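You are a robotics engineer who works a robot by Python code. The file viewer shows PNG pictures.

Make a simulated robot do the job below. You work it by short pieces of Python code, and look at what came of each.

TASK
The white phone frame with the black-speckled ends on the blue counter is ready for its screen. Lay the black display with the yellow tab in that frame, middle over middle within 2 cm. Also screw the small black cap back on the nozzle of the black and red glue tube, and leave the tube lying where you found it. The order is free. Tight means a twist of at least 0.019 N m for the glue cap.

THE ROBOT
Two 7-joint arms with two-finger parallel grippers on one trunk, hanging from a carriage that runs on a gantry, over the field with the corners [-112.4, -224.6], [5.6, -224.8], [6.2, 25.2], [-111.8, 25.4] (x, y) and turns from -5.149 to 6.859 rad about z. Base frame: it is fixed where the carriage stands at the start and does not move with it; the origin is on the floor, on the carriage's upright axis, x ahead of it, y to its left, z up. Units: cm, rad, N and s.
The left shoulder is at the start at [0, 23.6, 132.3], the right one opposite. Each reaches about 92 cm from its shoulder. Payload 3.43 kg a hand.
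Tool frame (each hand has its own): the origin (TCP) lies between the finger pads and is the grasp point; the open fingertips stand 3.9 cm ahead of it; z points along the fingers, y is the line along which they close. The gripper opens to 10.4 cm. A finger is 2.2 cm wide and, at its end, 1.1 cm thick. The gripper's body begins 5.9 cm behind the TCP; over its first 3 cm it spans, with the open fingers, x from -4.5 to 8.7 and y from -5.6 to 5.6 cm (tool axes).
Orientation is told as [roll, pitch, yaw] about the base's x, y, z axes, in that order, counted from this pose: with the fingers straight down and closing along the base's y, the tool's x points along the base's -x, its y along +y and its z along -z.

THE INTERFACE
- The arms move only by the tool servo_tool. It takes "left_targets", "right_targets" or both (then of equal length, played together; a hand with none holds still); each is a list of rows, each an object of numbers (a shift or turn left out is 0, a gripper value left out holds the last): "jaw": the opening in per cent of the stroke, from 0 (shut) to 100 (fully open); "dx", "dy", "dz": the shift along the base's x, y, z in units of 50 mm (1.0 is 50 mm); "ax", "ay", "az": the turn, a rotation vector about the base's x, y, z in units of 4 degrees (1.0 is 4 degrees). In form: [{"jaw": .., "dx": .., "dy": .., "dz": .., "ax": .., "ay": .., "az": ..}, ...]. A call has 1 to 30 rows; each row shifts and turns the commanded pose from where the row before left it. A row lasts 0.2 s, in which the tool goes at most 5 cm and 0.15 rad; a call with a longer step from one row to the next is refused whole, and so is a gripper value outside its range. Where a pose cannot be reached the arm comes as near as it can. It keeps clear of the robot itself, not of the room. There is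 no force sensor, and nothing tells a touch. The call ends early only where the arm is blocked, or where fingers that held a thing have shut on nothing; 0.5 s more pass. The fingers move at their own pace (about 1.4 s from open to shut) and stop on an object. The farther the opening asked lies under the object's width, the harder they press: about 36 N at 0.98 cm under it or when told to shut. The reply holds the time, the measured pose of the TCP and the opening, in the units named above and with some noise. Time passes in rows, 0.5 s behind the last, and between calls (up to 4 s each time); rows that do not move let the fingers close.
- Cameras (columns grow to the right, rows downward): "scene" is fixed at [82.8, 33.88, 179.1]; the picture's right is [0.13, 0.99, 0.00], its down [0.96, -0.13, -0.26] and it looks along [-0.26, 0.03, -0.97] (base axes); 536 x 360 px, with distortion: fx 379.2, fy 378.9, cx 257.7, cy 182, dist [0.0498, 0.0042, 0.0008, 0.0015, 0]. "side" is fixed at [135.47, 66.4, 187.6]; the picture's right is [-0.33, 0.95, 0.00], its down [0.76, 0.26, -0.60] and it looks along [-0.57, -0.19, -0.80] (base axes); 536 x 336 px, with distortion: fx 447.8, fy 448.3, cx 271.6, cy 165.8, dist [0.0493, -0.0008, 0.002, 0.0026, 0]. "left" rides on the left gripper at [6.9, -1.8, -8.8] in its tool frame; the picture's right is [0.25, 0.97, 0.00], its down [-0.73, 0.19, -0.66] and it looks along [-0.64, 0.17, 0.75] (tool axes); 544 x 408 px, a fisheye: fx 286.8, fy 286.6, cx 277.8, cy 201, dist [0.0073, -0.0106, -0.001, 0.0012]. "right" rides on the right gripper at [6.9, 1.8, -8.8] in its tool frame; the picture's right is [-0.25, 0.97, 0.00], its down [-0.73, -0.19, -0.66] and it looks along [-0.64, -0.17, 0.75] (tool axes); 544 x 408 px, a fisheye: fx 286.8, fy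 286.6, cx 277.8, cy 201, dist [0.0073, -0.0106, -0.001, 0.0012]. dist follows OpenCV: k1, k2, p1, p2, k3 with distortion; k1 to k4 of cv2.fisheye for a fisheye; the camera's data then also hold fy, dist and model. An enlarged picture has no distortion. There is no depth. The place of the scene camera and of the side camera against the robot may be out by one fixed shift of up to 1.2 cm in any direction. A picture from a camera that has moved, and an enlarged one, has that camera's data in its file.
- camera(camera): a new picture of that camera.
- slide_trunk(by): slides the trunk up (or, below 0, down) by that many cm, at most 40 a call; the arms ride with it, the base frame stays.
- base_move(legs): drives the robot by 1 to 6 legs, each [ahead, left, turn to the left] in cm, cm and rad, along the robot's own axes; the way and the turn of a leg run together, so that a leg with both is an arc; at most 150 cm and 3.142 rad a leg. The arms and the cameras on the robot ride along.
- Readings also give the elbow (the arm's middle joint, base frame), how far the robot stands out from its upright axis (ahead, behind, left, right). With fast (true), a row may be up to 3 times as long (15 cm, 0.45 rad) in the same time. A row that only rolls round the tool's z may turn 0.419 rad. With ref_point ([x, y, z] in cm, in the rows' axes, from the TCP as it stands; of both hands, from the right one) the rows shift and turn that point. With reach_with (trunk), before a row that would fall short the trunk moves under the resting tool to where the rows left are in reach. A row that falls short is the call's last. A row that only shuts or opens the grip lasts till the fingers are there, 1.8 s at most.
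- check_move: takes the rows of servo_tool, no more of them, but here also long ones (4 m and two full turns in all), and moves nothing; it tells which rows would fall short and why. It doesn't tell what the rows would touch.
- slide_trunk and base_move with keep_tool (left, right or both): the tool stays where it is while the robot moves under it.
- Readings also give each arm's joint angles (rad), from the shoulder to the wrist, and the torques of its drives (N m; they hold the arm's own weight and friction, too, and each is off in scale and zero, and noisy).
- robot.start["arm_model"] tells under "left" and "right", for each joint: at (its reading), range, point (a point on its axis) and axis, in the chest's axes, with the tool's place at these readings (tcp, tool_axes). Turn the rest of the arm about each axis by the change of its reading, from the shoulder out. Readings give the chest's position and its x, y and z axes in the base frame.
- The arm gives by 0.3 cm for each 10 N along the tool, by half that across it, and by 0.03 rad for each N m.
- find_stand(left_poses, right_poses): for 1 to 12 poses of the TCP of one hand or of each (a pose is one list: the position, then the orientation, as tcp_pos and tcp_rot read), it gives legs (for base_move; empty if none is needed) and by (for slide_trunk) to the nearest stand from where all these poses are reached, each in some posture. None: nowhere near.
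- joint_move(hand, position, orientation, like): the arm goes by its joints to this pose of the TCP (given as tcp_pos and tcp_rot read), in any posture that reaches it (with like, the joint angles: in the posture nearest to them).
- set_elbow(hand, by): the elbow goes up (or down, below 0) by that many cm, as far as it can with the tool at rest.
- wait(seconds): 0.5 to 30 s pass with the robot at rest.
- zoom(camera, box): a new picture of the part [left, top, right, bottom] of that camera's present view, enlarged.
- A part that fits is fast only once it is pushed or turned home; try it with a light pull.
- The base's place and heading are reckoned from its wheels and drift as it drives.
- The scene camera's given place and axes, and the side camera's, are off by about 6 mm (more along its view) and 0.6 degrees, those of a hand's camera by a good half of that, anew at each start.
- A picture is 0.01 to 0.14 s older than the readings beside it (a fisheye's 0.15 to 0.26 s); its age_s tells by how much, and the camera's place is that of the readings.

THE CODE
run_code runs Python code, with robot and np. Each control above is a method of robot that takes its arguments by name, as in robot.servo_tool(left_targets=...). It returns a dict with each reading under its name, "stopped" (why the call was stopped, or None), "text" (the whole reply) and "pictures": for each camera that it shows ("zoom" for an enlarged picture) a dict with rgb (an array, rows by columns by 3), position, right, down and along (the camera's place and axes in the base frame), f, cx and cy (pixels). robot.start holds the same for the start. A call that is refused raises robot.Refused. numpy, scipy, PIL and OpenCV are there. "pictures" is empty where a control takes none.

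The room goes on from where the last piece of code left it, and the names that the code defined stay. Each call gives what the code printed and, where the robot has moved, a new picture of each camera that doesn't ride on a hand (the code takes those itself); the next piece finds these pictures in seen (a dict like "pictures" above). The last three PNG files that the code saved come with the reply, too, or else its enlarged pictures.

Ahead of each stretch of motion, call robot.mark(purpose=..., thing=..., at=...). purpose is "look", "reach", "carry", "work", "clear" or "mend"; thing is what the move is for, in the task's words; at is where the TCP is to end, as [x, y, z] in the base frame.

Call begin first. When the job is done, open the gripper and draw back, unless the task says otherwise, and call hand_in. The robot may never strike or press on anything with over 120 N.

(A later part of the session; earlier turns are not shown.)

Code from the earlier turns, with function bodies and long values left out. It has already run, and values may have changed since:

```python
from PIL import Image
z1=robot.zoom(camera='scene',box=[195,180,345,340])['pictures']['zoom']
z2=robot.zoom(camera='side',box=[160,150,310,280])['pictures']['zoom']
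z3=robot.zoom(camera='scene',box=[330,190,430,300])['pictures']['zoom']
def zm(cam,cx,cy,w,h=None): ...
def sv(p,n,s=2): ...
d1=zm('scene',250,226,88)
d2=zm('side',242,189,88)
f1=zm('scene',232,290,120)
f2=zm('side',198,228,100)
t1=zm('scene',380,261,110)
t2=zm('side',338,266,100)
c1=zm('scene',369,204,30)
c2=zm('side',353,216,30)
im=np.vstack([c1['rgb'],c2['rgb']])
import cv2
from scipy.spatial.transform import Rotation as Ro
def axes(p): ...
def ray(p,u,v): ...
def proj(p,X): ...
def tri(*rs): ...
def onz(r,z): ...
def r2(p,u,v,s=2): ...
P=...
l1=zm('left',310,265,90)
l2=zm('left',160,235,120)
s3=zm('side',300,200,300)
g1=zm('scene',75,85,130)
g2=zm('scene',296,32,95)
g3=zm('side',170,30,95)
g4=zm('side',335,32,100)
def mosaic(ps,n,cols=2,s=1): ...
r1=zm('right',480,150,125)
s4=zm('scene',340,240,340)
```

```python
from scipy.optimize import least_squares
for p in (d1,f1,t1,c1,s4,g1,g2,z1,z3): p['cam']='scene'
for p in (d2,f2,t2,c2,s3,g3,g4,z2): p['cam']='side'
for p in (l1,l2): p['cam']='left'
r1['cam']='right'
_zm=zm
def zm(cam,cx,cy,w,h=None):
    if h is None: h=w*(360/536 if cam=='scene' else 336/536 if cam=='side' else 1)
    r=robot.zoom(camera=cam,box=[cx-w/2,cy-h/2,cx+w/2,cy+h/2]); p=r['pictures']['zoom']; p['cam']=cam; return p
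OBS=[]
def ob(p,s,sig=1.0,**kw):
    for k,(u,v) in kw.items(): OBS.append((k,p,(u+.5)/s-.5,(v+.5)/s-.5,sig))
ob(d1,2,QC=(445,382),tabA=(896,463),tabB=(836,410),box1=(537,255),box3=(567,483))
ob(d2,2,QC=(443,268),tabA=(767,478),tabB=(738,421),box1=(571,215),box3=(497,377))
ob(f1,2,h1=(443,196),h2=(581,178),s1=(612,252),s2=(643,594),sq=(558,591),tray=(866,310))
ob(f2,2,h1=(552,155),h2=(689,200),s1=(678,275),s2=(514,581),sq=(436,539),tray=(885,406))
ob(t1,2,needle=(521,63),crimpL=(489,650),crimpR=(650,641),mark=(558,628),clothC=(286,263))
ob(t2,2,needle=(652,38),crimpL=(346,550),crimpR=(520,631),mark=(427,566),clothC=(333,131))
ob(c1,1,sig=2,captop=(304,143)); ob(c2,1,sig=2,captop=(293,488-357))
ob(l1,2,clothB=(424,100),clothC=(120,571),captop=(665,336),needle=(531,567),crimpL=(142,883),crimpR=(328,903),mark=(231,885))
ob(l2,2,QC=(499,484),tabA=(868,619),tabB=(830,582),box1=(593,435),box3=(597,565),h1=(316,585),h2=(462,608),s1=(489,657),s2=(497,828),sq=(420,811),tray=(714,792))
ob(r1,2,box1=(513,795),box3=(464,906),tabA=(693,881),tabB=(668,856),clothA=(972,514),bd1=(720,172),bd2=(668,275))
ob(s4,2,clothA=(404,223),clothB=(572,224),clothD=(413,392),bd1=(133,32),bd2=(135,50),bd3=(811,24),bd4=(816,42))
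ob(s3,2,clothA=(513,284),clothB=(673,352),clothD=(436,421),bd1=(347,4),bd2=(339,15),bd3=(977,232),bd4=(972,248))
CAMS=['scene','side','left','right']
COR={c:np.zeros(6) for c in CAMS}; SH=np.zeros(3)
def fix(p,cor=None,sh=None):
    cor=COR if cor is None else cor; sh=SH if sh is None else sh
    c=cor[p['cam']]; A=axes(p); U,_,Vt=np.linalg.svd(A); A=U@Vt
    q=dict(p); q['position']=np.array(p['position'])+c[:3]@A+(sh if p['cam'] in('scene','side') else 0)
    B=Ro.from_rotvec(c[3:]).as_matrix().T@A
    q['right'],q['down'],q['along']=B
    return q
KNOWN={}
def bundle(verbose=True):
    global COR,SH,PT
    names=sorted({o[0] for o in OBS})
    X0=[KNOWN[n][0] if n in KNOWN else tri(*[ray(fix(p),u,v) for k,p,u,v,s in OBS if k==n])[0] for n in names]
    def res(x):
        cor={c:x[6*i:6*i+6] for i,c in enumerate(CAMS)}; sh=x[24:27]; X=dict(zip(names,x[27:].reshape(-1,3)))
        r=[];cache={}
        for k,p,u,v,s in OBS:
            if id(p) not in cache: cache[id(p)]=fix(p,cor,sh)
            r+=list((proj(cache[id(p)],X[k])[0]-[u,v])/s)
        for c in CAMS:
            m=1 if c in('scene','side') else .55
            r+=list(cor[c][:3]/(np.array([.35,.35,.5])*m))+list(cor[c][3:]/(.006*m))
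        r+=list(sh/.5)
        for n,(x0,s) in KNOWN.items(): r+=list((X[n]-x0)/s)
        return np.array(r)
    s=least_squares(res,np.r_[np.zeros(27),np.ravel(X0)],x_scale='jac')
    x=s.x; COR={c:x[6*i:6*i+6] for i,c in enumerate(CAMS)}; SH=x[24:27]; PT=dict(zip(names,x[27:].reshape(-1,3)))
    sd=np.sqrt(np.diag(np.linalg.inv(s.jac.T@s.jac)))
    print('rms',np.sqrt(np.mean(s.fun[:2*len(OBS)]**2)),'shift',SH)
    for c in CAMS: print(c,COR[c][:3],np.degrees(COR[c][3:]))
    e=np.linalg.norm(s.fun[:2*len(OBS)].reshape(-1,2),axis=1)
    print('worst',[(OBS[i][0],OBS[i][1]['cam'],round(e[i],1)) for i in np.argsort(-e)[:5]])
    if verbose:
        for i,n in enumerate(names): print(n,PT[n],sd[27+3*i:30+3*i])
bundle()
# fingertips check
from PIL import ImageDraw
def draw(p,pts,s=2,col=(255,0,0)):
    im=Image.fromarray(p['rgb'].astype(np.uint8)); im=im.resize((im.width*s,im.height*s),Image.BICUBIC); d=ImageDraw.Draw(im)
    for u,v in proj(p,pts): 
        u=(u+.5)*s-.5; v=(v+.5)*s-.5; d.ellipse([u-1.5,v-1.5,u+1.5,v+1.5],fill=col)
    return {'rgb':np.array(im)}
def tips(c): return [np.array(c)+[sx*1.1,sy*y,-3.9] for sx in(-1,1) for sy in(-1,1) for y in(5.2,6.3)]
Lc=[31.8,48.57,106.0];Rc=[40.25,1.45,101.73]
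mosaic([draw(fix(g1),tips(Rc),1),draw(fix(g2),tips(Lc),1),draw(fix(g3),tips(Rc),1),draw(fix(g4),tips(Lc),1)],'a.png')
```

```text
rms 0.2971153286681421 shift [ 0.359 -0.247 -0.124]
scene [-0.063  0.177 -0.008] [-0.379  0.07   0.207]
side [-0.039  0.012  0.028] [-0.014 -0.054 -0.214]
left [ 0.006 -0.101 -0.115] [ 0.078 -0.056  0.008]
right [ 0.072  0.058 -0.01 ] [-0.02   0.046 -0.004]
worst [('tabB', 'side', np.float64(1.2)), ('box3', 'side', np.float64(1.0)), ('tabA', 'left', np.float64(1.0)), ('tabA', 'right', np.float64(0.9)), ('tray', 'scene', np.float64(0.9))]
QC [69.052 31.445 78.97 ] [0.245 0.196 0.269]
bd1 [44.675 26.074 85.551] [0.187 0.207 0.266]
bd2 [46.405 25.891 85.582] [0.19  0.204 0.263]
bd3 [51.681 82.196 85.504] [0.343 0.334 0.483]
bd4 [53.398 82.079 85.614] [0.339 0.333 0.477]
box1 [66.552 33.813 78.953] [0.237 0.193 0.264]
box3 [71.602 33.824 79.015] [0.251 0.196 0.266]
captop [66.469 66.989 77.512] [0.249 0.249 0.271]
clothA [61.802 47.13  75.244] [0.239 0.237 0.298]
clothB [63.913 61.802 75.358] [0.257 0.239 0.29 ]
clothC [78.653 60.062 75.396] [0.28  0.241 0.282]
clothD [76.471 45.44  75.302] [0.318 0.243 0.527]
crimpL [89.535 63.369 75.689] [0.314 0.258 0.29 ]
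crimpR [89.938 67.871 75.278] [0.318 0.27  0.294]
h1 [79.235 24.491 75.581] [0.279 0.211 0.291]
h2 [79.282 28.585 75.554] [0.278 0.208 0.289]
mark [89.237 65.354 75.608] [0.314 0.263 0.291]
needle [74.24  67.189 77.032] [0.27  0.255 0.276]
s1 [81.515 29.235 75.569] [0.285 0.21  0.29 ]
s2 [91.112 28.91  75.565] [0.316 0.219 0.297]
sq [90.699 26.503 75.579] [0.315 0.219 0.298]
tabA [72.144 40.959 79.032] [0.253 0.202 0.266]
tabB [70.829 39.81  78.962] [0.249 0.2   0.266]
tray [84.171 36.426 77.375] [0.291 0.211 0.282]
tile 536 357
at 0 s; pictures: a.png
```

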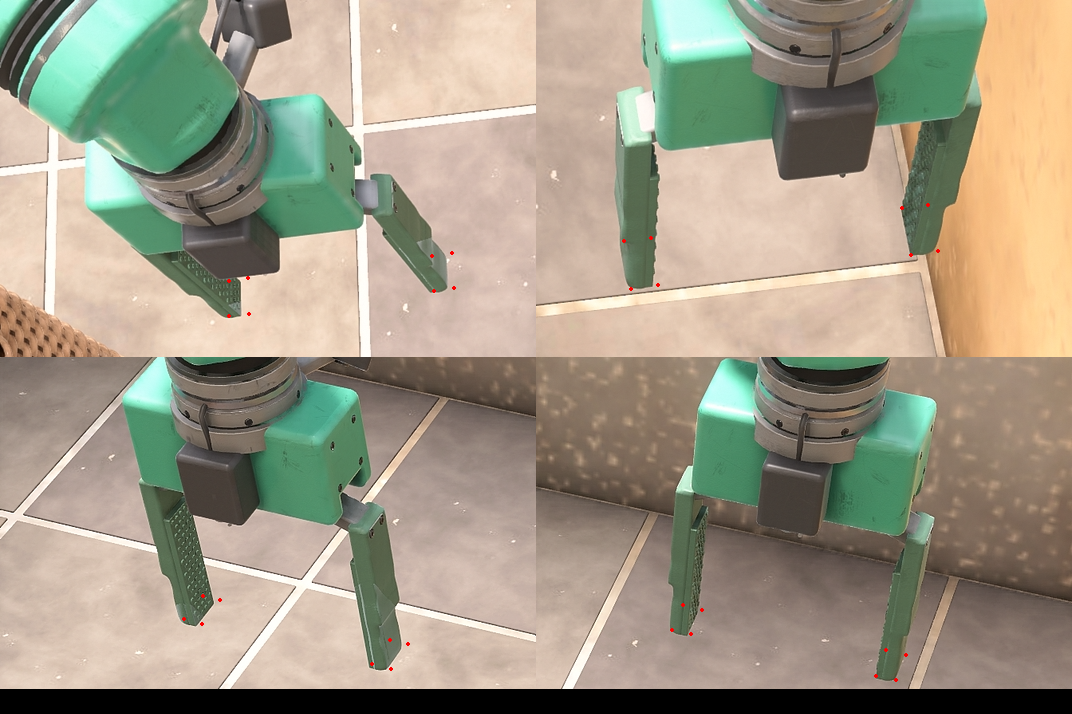

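```python
def R2(p,u,v,s=2): return r2(fix(p),u,v,s)
def line(p,pts,z,s=2): return np.array([onz(R2(p,u,v,s),z) for u,v in pts])
print('disp near',line(d1,[(200,257),(820,175)],79.0))
print('disp far',line(d1,[(240,571),(860,484)],79.0))
print('disp -y',line(d1,[(159,300),(186,540)],79.0))
print('disp +y',line(d1,[(869,210),(904,450)],79.0))
print('frame -y',line(f1,[(385,120),(416,630)],75.75))
print('frame +y',line(f1,[(630,95),(670,610)],75.75))
print('frame near',line(f1,[(415,83),(600,68)],75.75))
print('frame far',line(f1,[(445,660),(640,641)],75.75))
# rail top inner edge: plane intersection of two views
def plane(p,a,b,s=2):
    o,d=R2(p,*a,s);_,e=R2(p,*b,s);n=np.cross(d,e);return o,n/np.linalg.norm(n)
def hit(r,pl): o,d=r; return o+d*((pl[0]-o)@pl[1])/(d@pl[1])
pl=plane(f2,(478,0),(0,650))
print('rail top inner',[hit(R2(f1,*q),pl) for q in[(335,0),(322,700)]])
pl=plane(f2,(548,0),(85,660))
print('rail bottom inner',[hit(R2(f1,*q),pl) for q in[(353,0),(341,700)]])
e1=zm('side',252,200,30); e2=zm('side',220,190,30); e3=zm('left',192,232,36); e4=zm('side',193,250,30)
mosaic([e1,e2],'a.png',cols=1,s=2); sv(e3,'b.png'); sv(e4,'c.png')
```

```text
disp near [[65.585 26.462 79.   ]
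 [65.633 40.249 79.   ]]
disp far [[72.515 26.548 79.   ]
 [72.487 40.111 79.   ]]
disp -y [[66.409 25.463 79.   ]
 [71.693 25.465 79.   ]]
disp +y [[66.555 41.205 79.   ]
 [71.888 41.17  79.   ]]
frame -y [[76.834 23.032 75.75 ]
 [91.191 22.368 75.75 ]]
frame +y [[77.103 30.342 75.75 ]
 [91.646 29.65  75.75 ]]
frame near [[75.882 24.035 75.75 ]
 [76.197 29.554 75.75 ]]
frame far [[92.109 23.1   75.75 ]
 [92.361 28.69  75.75 ]]
rail top inner [array([73.423, 22.268, 78.782]), array([92.344, 20.036, 79.66 ])]
rail bottom inner [array([73.17 , 22.432, 75.478]), array([92.794, 20.011, 75.522])]
tile 536 332
at 0 s; pictures: a.png, b.png, c.png
```

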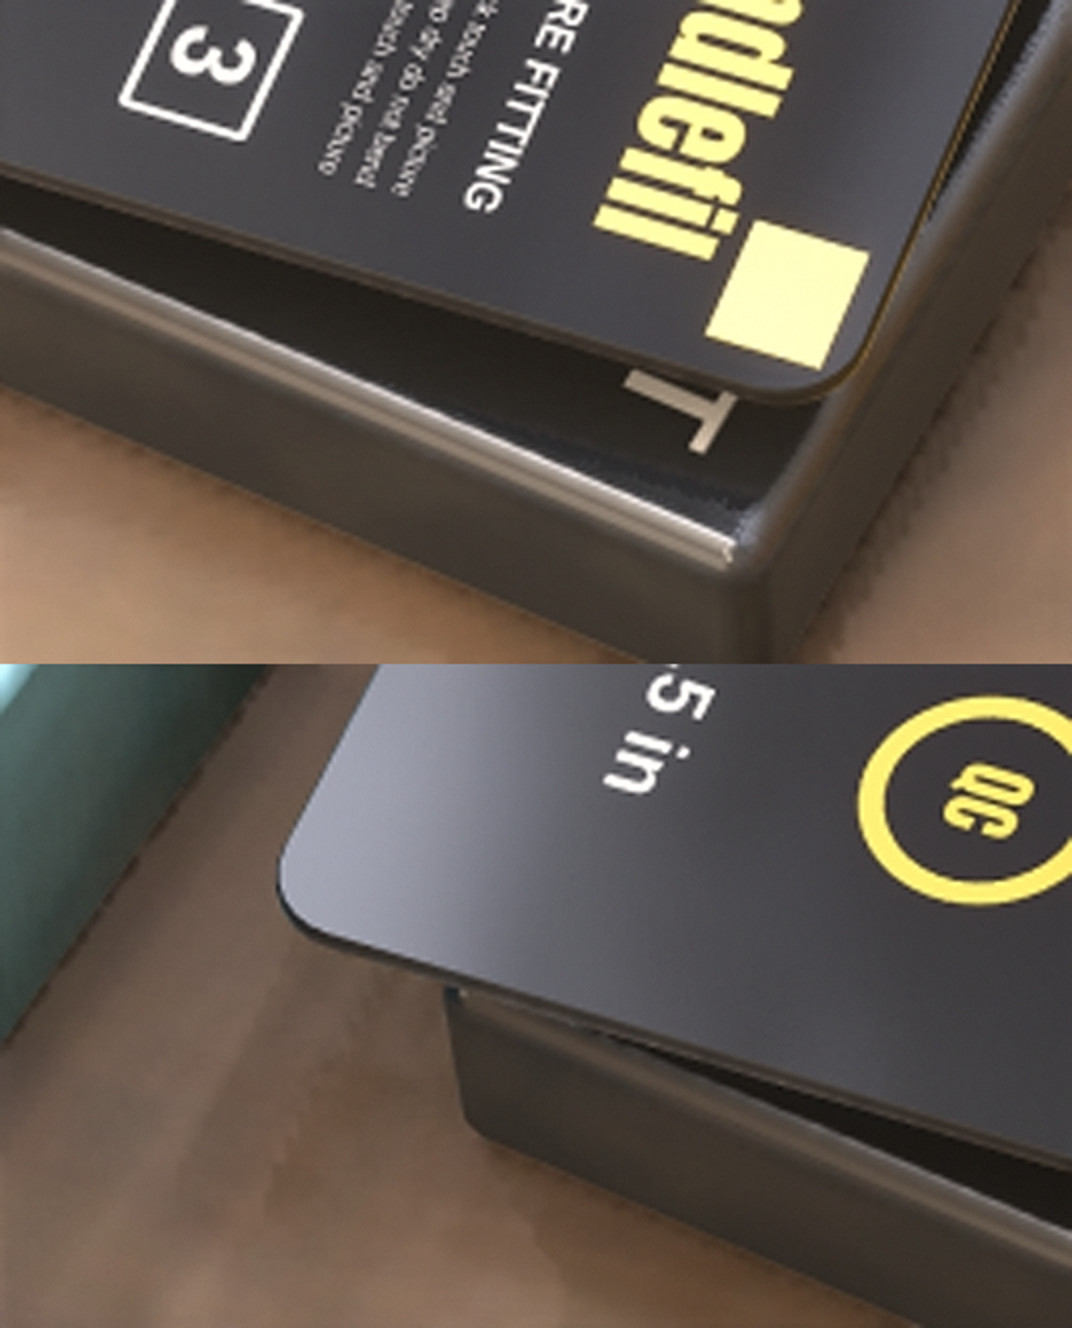

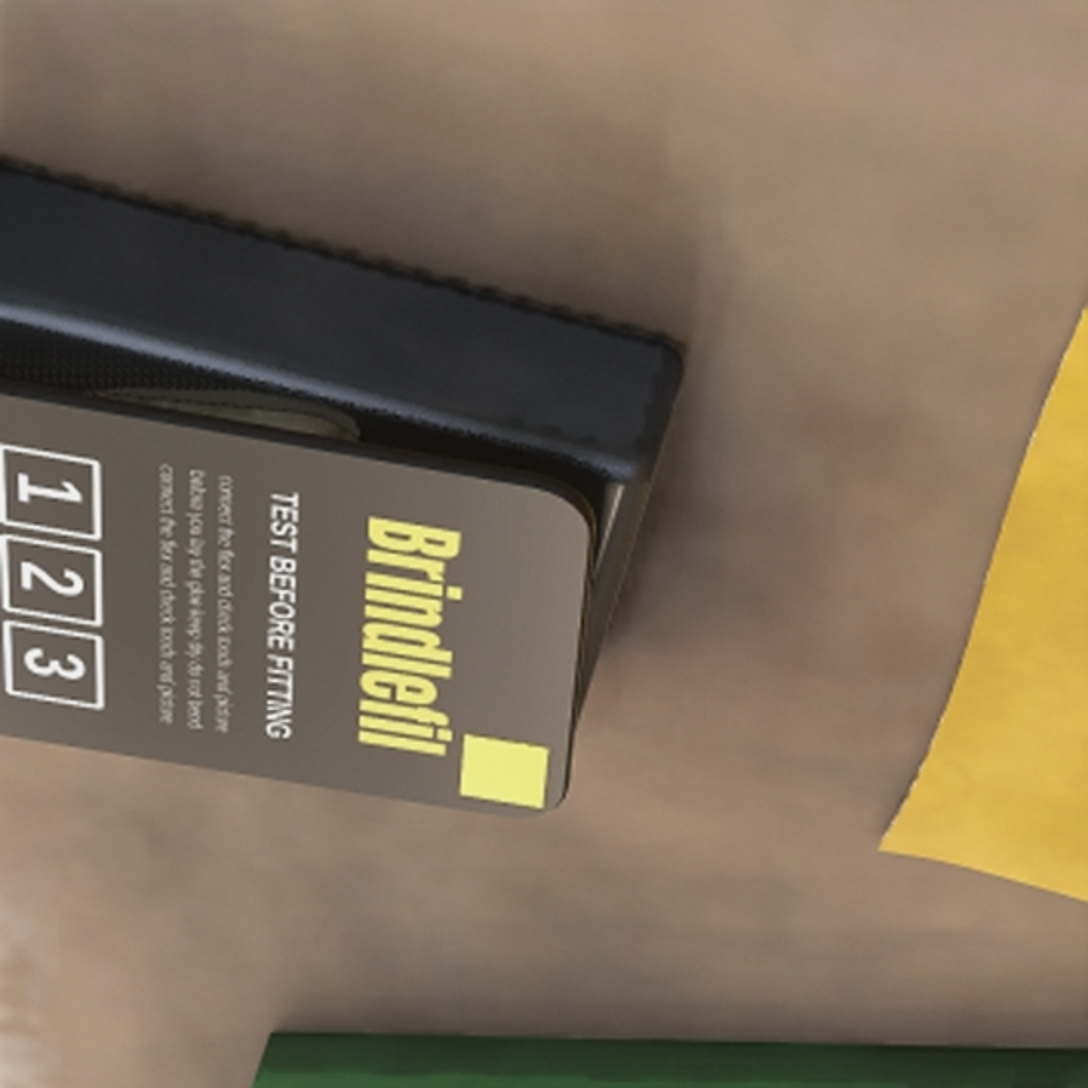

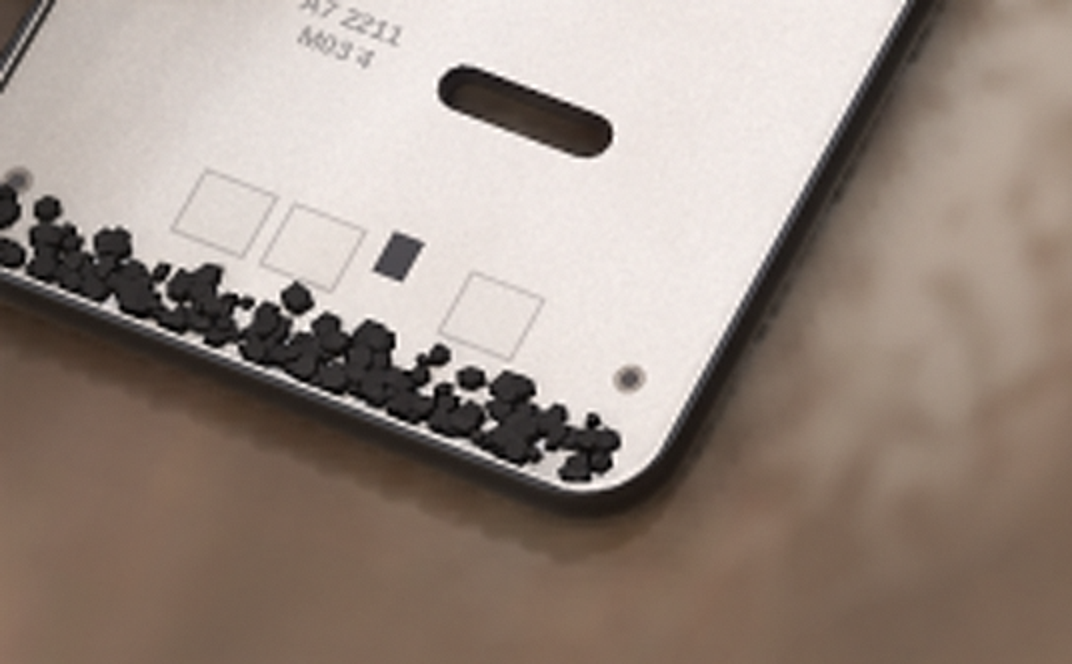

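```python
print('T',tri(R2(d1,849,499),R2(e1,697,450)))
print('box corner hl',tri(R2(d1,882,530),R2(e1,730,555)))
print('box bottom corner',onz(R2(d2,738,603),75.2),onz(R2(l2,938,385),75.2),onz(R2(d2,245,395),75.2))
for z in (78.0,78.6): print(line(d1,[(264,217),(520,214),(888,212)],z))
e5=zm('scene',240,226,45); e6=zm('right',492,178,50); sv(e5,'a.png'); sv(e6,'b.png')
AM=robot.start['arm_model']
def fk(h,q):
    m=AM[h]; R=np.eye(3); t=np.zeros(3); pts=[]
    for i in range(7):
        a=np.array(m['axis'][i],float); a/=np.linalg.norm(a); p=np.array(m['point'][i],float)
        pts.append(R@p+t)
        Ri=Ro.from_rotvec(a*(q[i]-m['at'][i])).as_matrix()
        t=t+R@(p-Ri@p); R=R@Ri
    return R@np.array(m['tcp'])+t, R@np.array(m['tool_axes'],float).T, np.array(pts)
D0=np.diag([-1.,1,-1])
def rpy2R(r): return Ro.from_euler('xyz',r).as_matrix()@D0
def R2rpy(R): return Ro.from_matrix(R@D0).as_euler('xyz')
def Rz(d): return Ro.from_euler('z',d,degrees=True).as_matrix()
def ik(h,pos,R,chest,hd,q0=None):
    m=AM[h]; lo,hi=np.array(m['range']).T; q0=np.clip(np.array(m['at'] if q0 is None else q0,float),lo+1e-3,hi-1e-3)
    C=Rz(hd); p=C.T@(np.array(pos)-chest); Rr=C.T@R
    def f(q):
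        a,B,_=fk(h,q); return np.r_[a-p,30*Ro.from_matrix(B@Rr.T).as_rotvec(),.05*(q-q0)]
    s=least_squares(f,q0,bounds=(lo,hi)); pts=fk(h,s.x)[2]@C.T+chest
    return s.x,round(float(np.linalg.norm(s.fun[:6])),2),pts
for hd,cz in((60,118),(65,120),(70,122),(75,127),(80,132)):
    ch=np.array([5,24.5,cz])
    for nm,pos,yaw in(('disp',(69,30,82.5),90),('frame',(87,26.3,79.6),177),('cap',(66.5,67,79.3),150)):
        q,e,pts=ik('right',pos,Rz(yaw)@D0,ch,hd,q0=[0,.5,.5,.6,1.8,2,0]); print(hd,cz,nm,q,e,'elbow',pts[3])
for hd,cz in((-20,118),(-25,120),(-30,122),(-45,132)):
    q,e,pts=ik('left',(77.5,66.8,79.5),Rz(-6)@D0,np.array([5,24.5,cz]),hd,q0=[0,.5,.5,.6,1.8,2,1]); print(hd,cz,'tube',q,e,pts[3])
```

```text
T (array([72.649, 39.899, 77.78 ]), [0.0, 0.0])
box corner hl (array([73.399, 40.517, 77.444]), [0.03, 0.03])
box bottom corner [73.482 40.639 75.2  ] [66.521 41.596 75.2  ] [71.895 27.037 75.2  ]
[[64.707 27.905 78.   ]
 [65.417 33.564 78.   ]
 [66.49  41.695 78.   ]]
[[64.818 27.938 78.6  ]
 [65.524 33.564 78.6  ]
 [66.59  41.646 78.6  ]]
60 118 disp [ 0.669 -0.073  0.699  1.394  1.974  2.721  0.781] 0.0 elbow [35.957 16.886 90.965]
60 118 frame [ 0.83   0.599  0.496  0.588  2.439  2.075 -0.433] 0.0 elbow [ 50.037  18.143 100.562]
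60 118 cap [ 0.124  1.134 -0.02   0.38   2.577  1.804  0.883] 0.0 elbow [ 44.016  37.284 107.394]
65 120 disp [ 0.786 -0.122  0.653  1.462  2.037  2.649  0.814] 0.0 elbow [35.272 17.76  91.909]
65 120 frame [ 0.943  0.522  0.517  0.632  2.449  2.057 -0.449] 0.0 elbow [ 49.837  19.09  101.013]
65 120 cap [0.216 0.885 0.177 0.491 2.538 1.887 0.838] 0.0 elbow [ 43.663  37.14  105.157]
70 122 disp [ 0.908 -0.167  0.616  1.511  2.103  2.568  0.846] 0.0 elbow [34.504 18.813 93.119]
70 122 frame [ 1.058  0.464  0.523  0.665  2.465  2.028 -0.461] 0.0 elbow [ 49.654  20.145 101.751]
70 122 cap [0.312 0.729 0.27  0.577 2.522 1.918 0.814] 0.0 elbow [ 43.363  37.26  104.322]
75 127 disp [ 1.034 -0.208  0.548  1.51   2.269  2.347  0.972] 0.0 elbow [33.155 19.908 97.187]
75 127 frame [ 1.176  0.456  0.448  0.651  2.537  1.888 -0.419] 0.0 elbow [ 49.727  21.328 105.419]
75 127 cap [0.411 0.65  0.258 0.593 2.573 1.814 0.853] 0.0 elbow [ 43.253  37.819 107.124]
80 132 disp [ 1.165 -0.236  0.504  1.462  2.397  2.148  1.057] 0.0 elbow [ 32.225  21.345 101.678]
80 132 frame [ 1.296  0.495  0.348  0.595  2.612  1.727 -0.377] 0.0 elbow [ 50.351  22.627 109.797]
80 132 cap [0.513 0.613 0.216 0.577 2.63  1.687 0.895] 0.0 elbow [ 43.305  38.764 110.617]
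-20 118 tube [0.652 1.026 0.079 0.439 2.544 1.873 2.137] 0.0 [ 41.657  55.594 105.707]
-25 120 tube [0.759 0.873 0.18  0.513 2.529 1.905 2.101] 0.0 [ 41.796  54.849 104.865]
-30 122 tube [0.869 0.768 0.233 0.566 2.528 1.907 2.077] 0.0 [ 42.075  54.031 104.816]
-45 132 tube [1.216 0.711 0.145 0.519 2.648 1.645 2.113] 0.0 [ 44.587  51.688 111.966]
at 0 s; pictures: a.png, b.png
```

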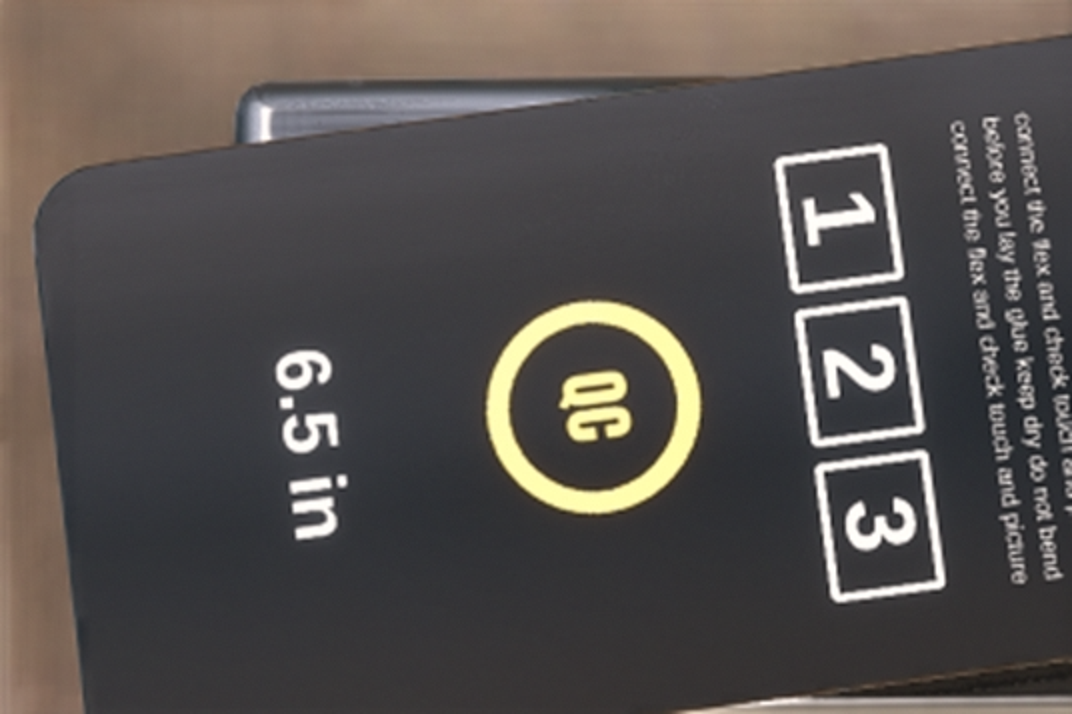

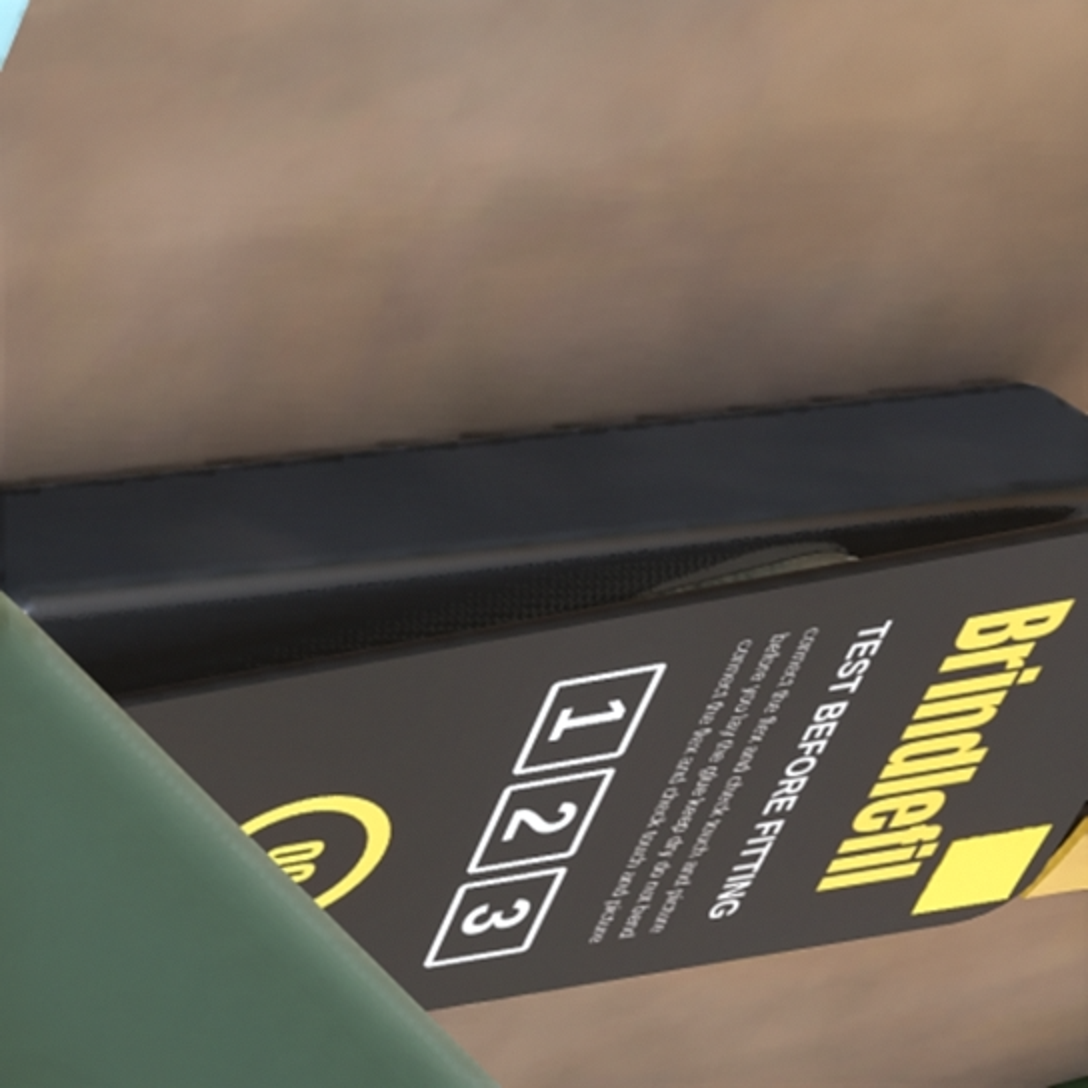

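```python
r=robot.camera(camera='left'); print(r.keys()); print(r['text'])
from scipy.spatial.transform import Slerp
from scipy.interpolate import PchipInterpolator
def mkrows(P,Rs,jaws=None):
    rows=[]
    for i in range(1,len(P)):
        d=(P[i]-P[i-1])/5; a=np.degrees(Ro.from_matrix(Rs[i]@Rs[i-1].T).as_rotvec())/4
        w=dict(dx=float(d[0]),dy=float(d[1]),dz=float(d[2]),ax=float(a[0]),ay=float(a[1]),az=float(a[2]))
        if jaws is not None and jaws[i] is not None: w['jaw']=float(np.clip(jaws[i]/10.4*100,0,100))
        rows.append(w)
    return rows
def ease(n,a=.25):
    t=(np.arange(n)+.5)/n; v=np.minimum(1,np.minimum(t,1-t)/a); s=np.r_[0,np.cumsum(v)]; return s/s[-1]
def path(ps,Rs,n,ts=None):
    ps=np.array(ps,float)
    if ts is None:
        d=[max(np.linalg.norm(ps[i+1]-ps[i])/5,Ro.from_matrix(Rs[i+1]@Rs[i].T).magnitude()/.15,1e-6) for i in range(len(ps)-1)]
        ts=np.r_[0,np.cumsum(d)]
    ts=np.array(ts,float)/ts[-1]; s=np.clip(ease(n),0,1)
    return PchipInterpolator(ts,ps)(s),Slerp(ts,Ro.from_matrix(np.array(Rs)))(s).as_matrix()
P,Rs=path([Lc,(38.5,37.5,106),(41.5,25,106)],[D0]*3,8)
rowsL=mkrows(P,Rs)
print(robot.check_move(left_targets=rowsL)['text'])
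print(robot.find_stand(right_poses=[[69,32,82.4,0,0,1.57],[86,26.3,79.6,0,0,3.09],[66.5,67,79.3,0,0,2.6]])['text'])
print(robot.find_stand(left_poses=[[77.5,66.8,79.5,0,0,-.1]])['text'])
mosaic([zm('side',430,70,210),zm('scene',420,75,225)],'a.png')
```

```text
dict_keys(['stopped', 'text', 'taken', 'pictures'])
taken
every row is in reach
legs: [[5.86, 25.18, 0.0], [0.0, 0.0, 1.571]]
by: -20.0
legs: [[5.86, 25.18, 0.0], [0.0, 0.0, -1.047]]
by: -30.0
Traceback (most recent call last):
  File "code10", line 26, in <module>
    mosaic([zm('side',430,70,210),zm('scene',420,75,225)],'a.png')
                                  ~~^^^^^^^^^^^^^^^^^^^^
  File "code7", line 9, in zm
    r=robot.zoom(camera=cam,box=[cx-w/2,cy-h/2,cx+w/2,cy+h/2]); p=r['pictures']['zoom']; p['cam']=cam; return p
Refused: -0.5597014925373145 is not a number from 0 to 360
at 0 s; pictures: scene, side, 032_zoom.png
```

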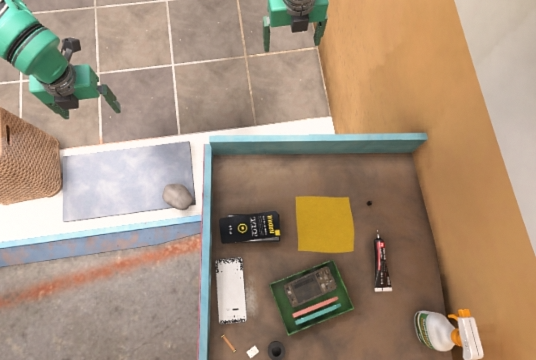

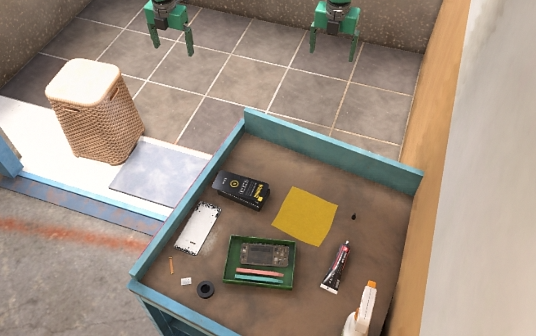

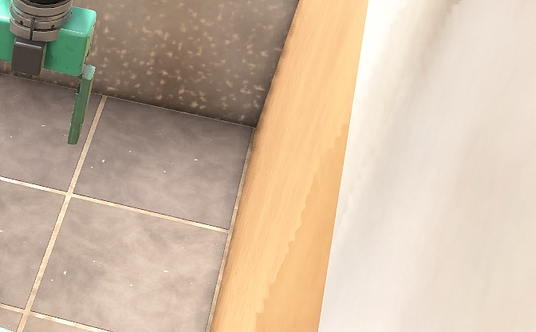

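```python
def eq(pos,yaw,hd,cz,base=(5.3,24.7)):
    p=Rz(hd).T@(np.array(pos,float)-[*base,0]); p[2]+=132.25-cz; return p,Rz(yaw-hd)@D0
for hd,cz in((70,122),(62,120)):
  for nm,pos,yaw in(('disp',(69,32,82.4),90),('frame',(86,26.3,79.6),177),('cap',(66.5,67,79.2),150)):
    p,R=eq(pos,yaw,hd,cz)
    print(hd,cz,nm,p,robot.check_move(right_targets=mkrows([np.array(Rc),p],[D0,R]))['text'])
for hd,cz in((-30,122),(-24,120)):
    p,R=eq((78,66.8,79.4),-6,hd,cz)
    print(hd,cz,p,robot.check_move(left_targets=mkrows([np.array(Lc),p],[D0,R]))['text'])
```

```text
70 122 disp [ 28.646 -57.362  92.65 ] every row is in reach
70 122 frame [ 29.105 -75.286  89.85 ] every row is in reach
70 122 cap [ 60.681 -43.042  89.45 ] every row is in reach
62 120 disp [ 36.351 -52.817  94.65 ] every row is in reach
62 120 frame [ 39.299 -70.503  91.85 ] every row is in reach
62 120 cap [ 66.08  -34.178  91.45 ] every row is in reach
-30 122 [41.91 72.81 89.65] every row is in reach
-24 120 [49.291 68.03  91.65 ] every row is in reach
at 0 s; pictures: scene, side
```

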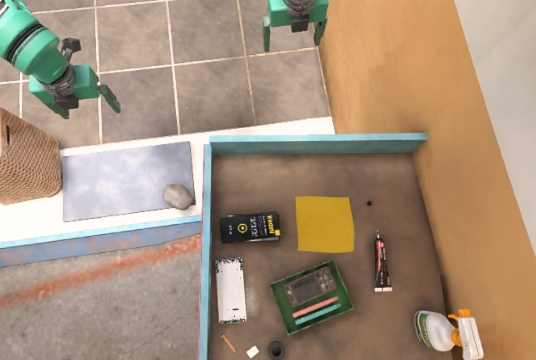

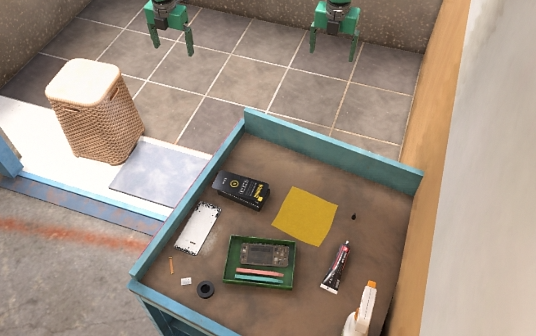

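```python
def leg(d,h0,h1):
    th=np.radians(h1-h0); d=(Rz(h0).T@np.r_[d,0])[:2]
    M=np.array([[np.sin(th),-(1-np.cos(th))],[1-np.cos(th),np.sin(th)]])/th
    return [*map(float,np.linalg.solve(M,d)),float(th)]
def show(r):
    global LAST; LAST=r; print(r['text'])
robot.mark(purpose='reach',thing='black display with the yellow tab',at=[69,32,82.4])
r=robot.servo_tool(left_targets=rowsL); show(r)
if not r['stopped']:
    d=np.array([5.4,24.5])/2
    r=robot.base_move(legs=[leg(d,0,34),leg(d,34,68)]); show(r)
```

```text
clock: 2.1
left_tcp_pos: [41.57, 24.93, 106.07]
left_tcp_rot: [0.004, 0.0, -0.001]
left_grip_width: 10.39
left_joint angles: [0.033, -0.578, 1.562, 1.08, 1.827, 2.88, 1.796]
left_joint torques: [-0.15, 9.47, 16.34, 8.93, 0.23, 0.08, 0.18]
left_elbow: [6.82, 23.8, 113.14]
right_tcp_pos: [40.22, 1.44, 101.77]
right_tcp_rot: [-0.001, 0.0, -0.001]
right_grip_width: 10.39
right_joint angles: [-0.557, -0.148, 1.021, 1.187, 1.847, 2.861, 2.403]
right_joint torques: [0.99, 13.04, 14.13, 11.77, -0.01, 0.11, -0.05]
right_elbow: [10.42, -17.14, 108.65]
left joints allow a turn about the tool's z of: [4.887, -1.047]
trunk travel left (down, up): [-33.6, 30.4]
robot x, y, heading: [0.25, 0.36, -0.0]
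stands out: [47.2, 16.2, 31.6, 33.3]
chest position: [-0.0, -0.04, 132.22]
chest axes: [[1.0, 0.0, 0.0], [0.0, 1.0, 0.0], [0.0, 0.0, 1.0]]
clock: 6.1
left_tcp_pos: [-2.31, 72.34, 105.99]
left_tcp_rot: [0.001, 0.001, 1.191]
left_grip_width: 10.39
left_joint angles: [0.033, -0.579, 1.562, 1.08, 1.827, 2.88, 1.794]
left_joint torques: [-0.65, 9.85, 16.06, 8.22, 0.2, -0.03, 0.1]
left_elbow: [-14.3, 39.3, 112.82]
right_tcp_pos: [19.13, 62.53, 101.66]
right_tcp_rot: [0.0, 0.0, 1.19]
right_grip_width: 10.39
right_joint angles: [-0.557, -0.148, 1.021, 1.187, 1.847, 2.861, 2.403]
right_joint torques: [0.66, 13.14, 14.02, 11.94, 0.0, 0.05, -0.01]
right_elbow: [25.09, 27.98, 108.74]
trunk travel left (down, up): [-33.6, 30.4]
robot x, y, heading: [5.37, 24.46, 1.193]
stands out: [47.2, 16.2, 31.6, 33.3]
chest position: [5.48, 24.43, 132.25]
chest axes: [[0.3714, 0.9285, 0.0001], [-0.9285, 0.3714, 0.0002], [0.0001, -0.0001, 1.0]]
at 6 s; pictures: scene, side
```

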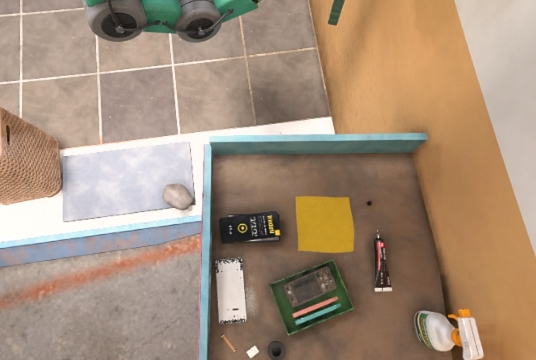

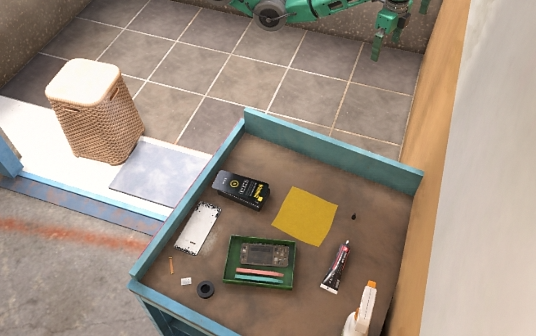

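```python
def pose(h,r=None):
    r=LAST if r is None else r
    return np.array(r[h+'_tcp_pos'],float),rpy2R(r[h+'_tcp_rot'])
def cam(c):
    p=robot.camera(camera=c)['pictures'][c]; p['cam']=c; return p
def arc(sh,p0,p1,n):
    a0,a1=[np.arctan2(p[1]-sh[1],p[0]-sh[0]) for p in(p0,p1)]; q0,q1=[np.hypot(p[1]-sh[1],p[0]-sh[0]) for p in(p0,p1)]
    s=ease(n); a=a0+(a1-a0)*s; q=q0+(q1-q0)*s
    return np.c_[sh[0]+q*np.cos(a),sh[1]+q*np.sin(a),p0[2]+(p1[2]-p0[2])*s],s
p0,R0=pose('right')
P,s=arc((27.4,15.7),p0,(69.05,31,98),18)
Rs=Slerp([0,1],Ro.from_matrix([R0,Rz(90)@D0]))(np.clip(s,0,1)).as_matrix()
rows=mkrows(P,Rs,[None]*10+[8.6]*9)
ck=robot.check_move(right_targets=rows)['text']; print(ck)
if ck.startswith('every'):
    robot.mark(purpose='reach',thing='black display with the yellow tab',at=[69.05,31,82.4])
    r=robot.servo_tool(right_targets=rows); show(r)
    hA=cam('right'); rA=r
    u,v=proj(hA,[69,34,79])[0]; hA1=zm('right',u,v,110)
    u,v=proj(hA,[84,26.3,75.6])[0]; u=np.clip(u,61,483); v=np.clip(v,61,347); hA2=zm('right',u,v,120)
    sv(hA,'a.png'); sv(hA1,'b.png'); sv(hA2,'c.png')
```

```text
every row is in reach
clock: 10.1
left_tcp_pos: [-2.31, 72.35, 105.98]
left_tcp_rot: [0.001, 0.001, 1.191]
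left_grip_width: 10.39
left_joint angles: [0.033, -0.574, 1.546, 1.093, 1.834, 2.875, 1.799]
left_joint torques: [-0.37, 9.93, 16.39, 8.32, 0.14, -0.01, 0.11]
left_elbow: [-14.34, 39.46, 113.06]
right_tcp_pos: [69.03, 30.98, 98.2]
right_tcp_rot: [0.004, -0.006, 1.566]
right_grip_width: 8.6
right_joint angles: [0.845, -0.393, 1.197, 1.148, 2.121, 2.553, 0.895]
right_joint torques: [0.34, 11.13, 13.9, 12.61, -0.11, 0.1, 0.05]
right_elbow: [35.1, 18.53, 109.26]
right joints allow a turn about the tool's z of: [2.269, -4.014]
trunk travel left (down, up): [-33.6, 30.4]
robot x, y, heading: [5.38, 24.49, 1.193]
stands out: [47.2, 16.2, 31.6, 62.9]
chest position: [5.5, 24.42, 132.57]
chest axes: [[0.371, 0.9286, 0.0], [-0.9286, 0.371, 0.0], [0.0, 0.0, 1.0]]
at 10 s; pictures: scene, side, a.png, b.png, c.png
```

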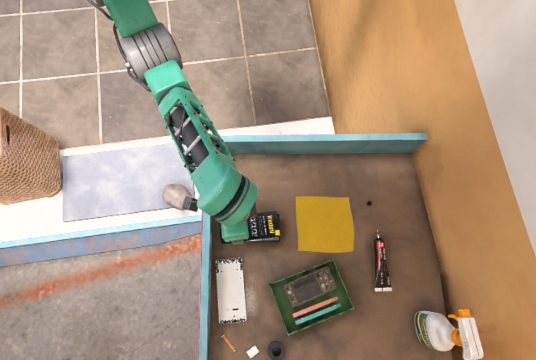

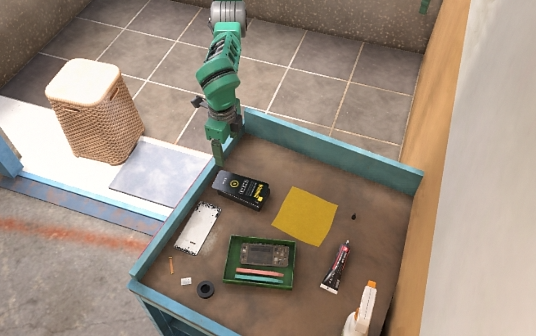

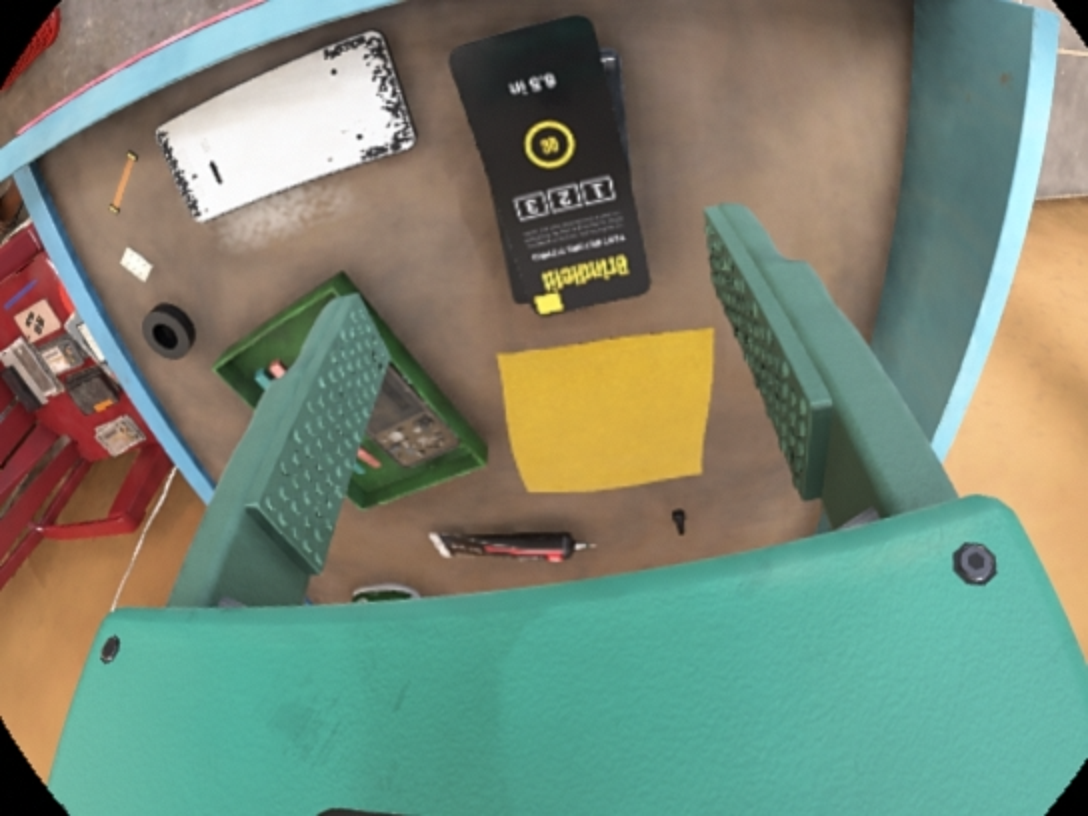

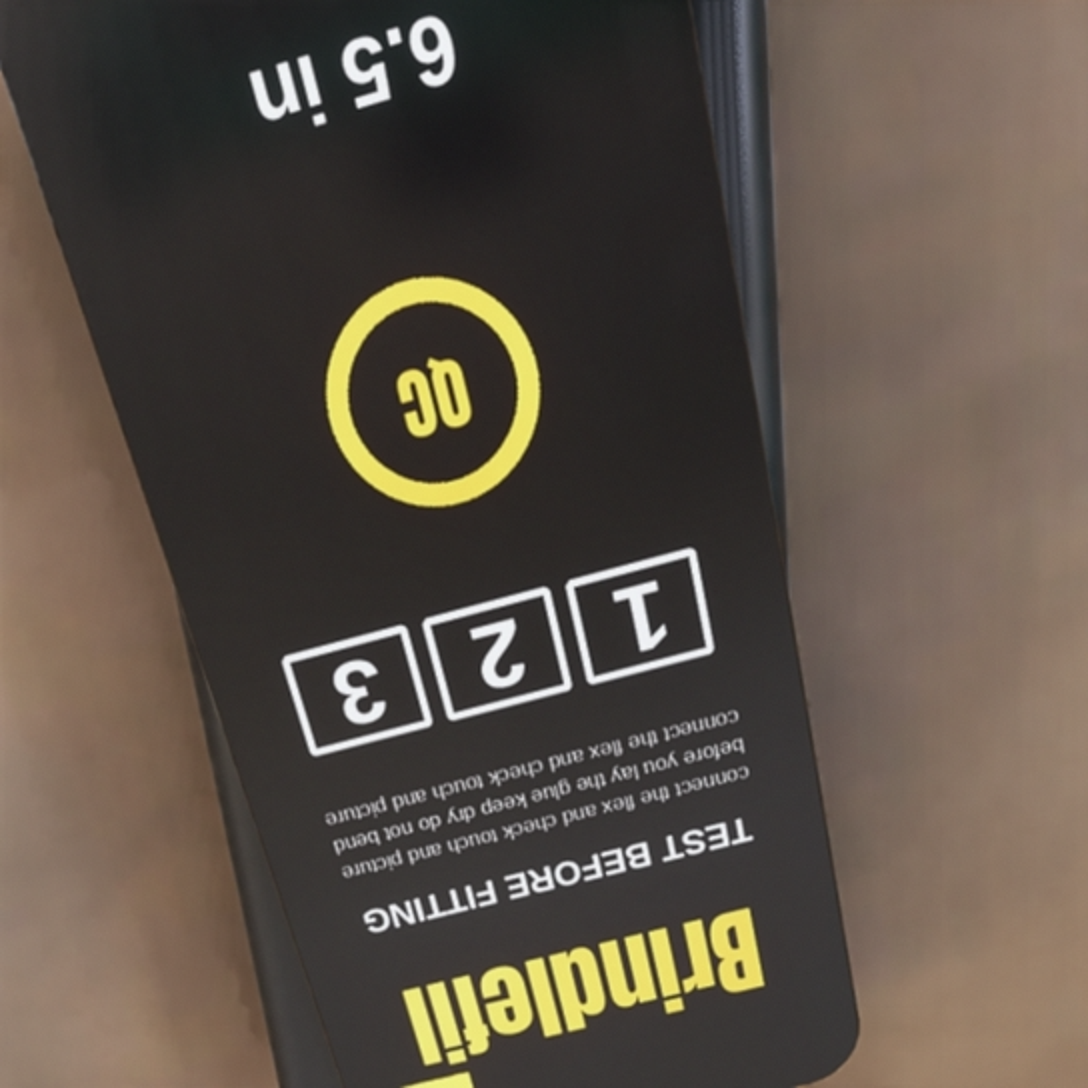

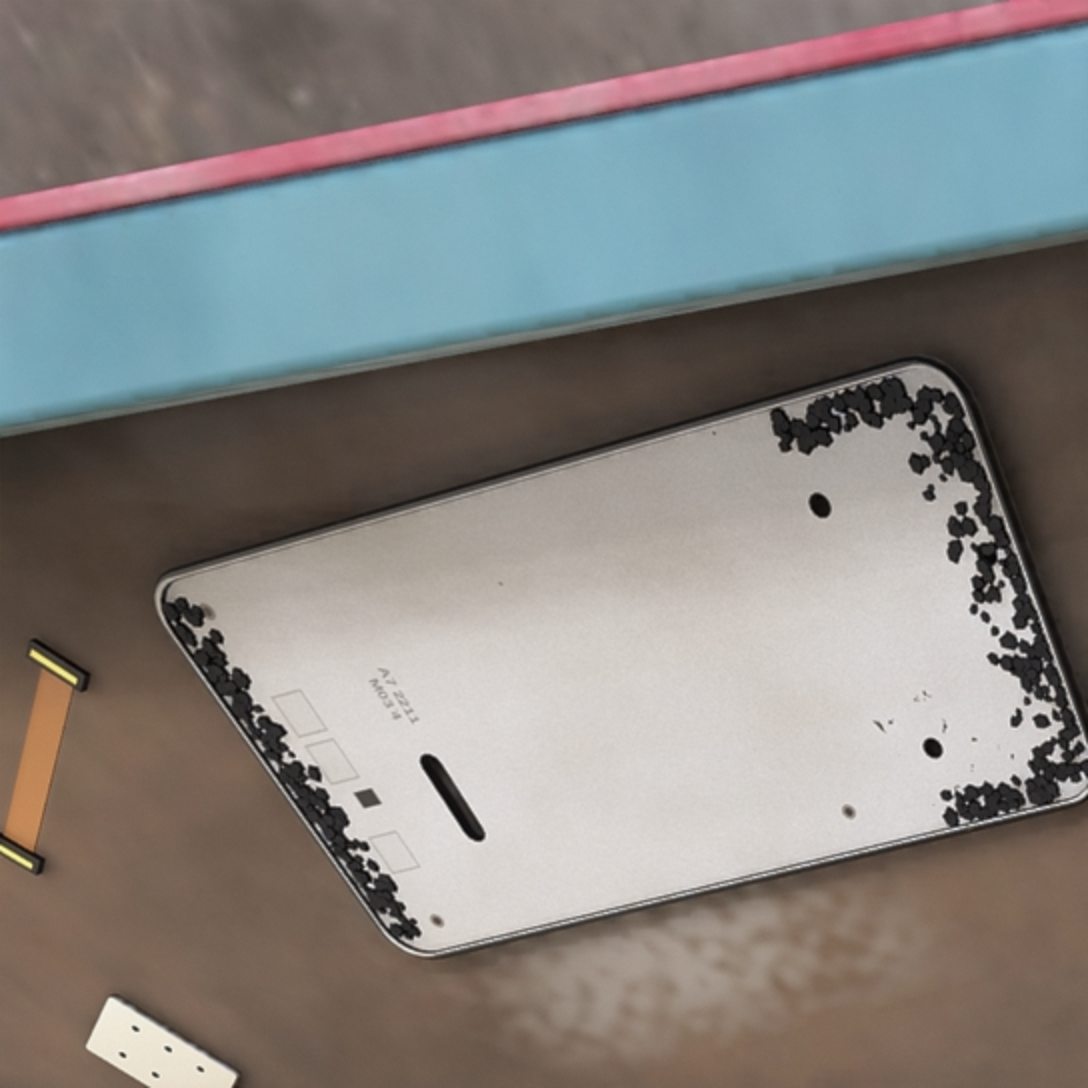

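```python
def zat(c,X,w,base=None,h=None):
    b=base if base is not None else (fix(dict(robot.start['pictures'][c],cam=c)) if c in('scene','side') else cam(c))
    H,W=b['rgb'].shape[:2]
    if h is None: h=w*(H/W if c in('scene','side') else 1)
    u,v=proj(b,X)[0]; return zm(c,float(np.clip(u,w/2+.01,W-w/2-.01)),float(np.clip(v,h/2+.01,H-h/2-.01)),w,h)
hA3=zm('right',285,215,160)
hA4=zm('right',375,125,70); hA5=zm('right',175,170,70)
pR,RR=pose('right')
sA=zat('side',pR+RR@[0,0,1],62,h=62)
sv(hA3,'a.png'); mosaic([hA4,hA5],'b.png'); sv(sA,'c.png')
print((hA['position']-pR)@RR, axes(hA)@RR)
```

```text
tile 544 544
[ 6.904  1.562 -8.855] [[-0.252  0.968 -0.001]
 [-0.731 -0.191 -0.655]
 [-0.634 -0.165  0.755]]
at 10 s; pictures: a.png, b.png, c.png
```

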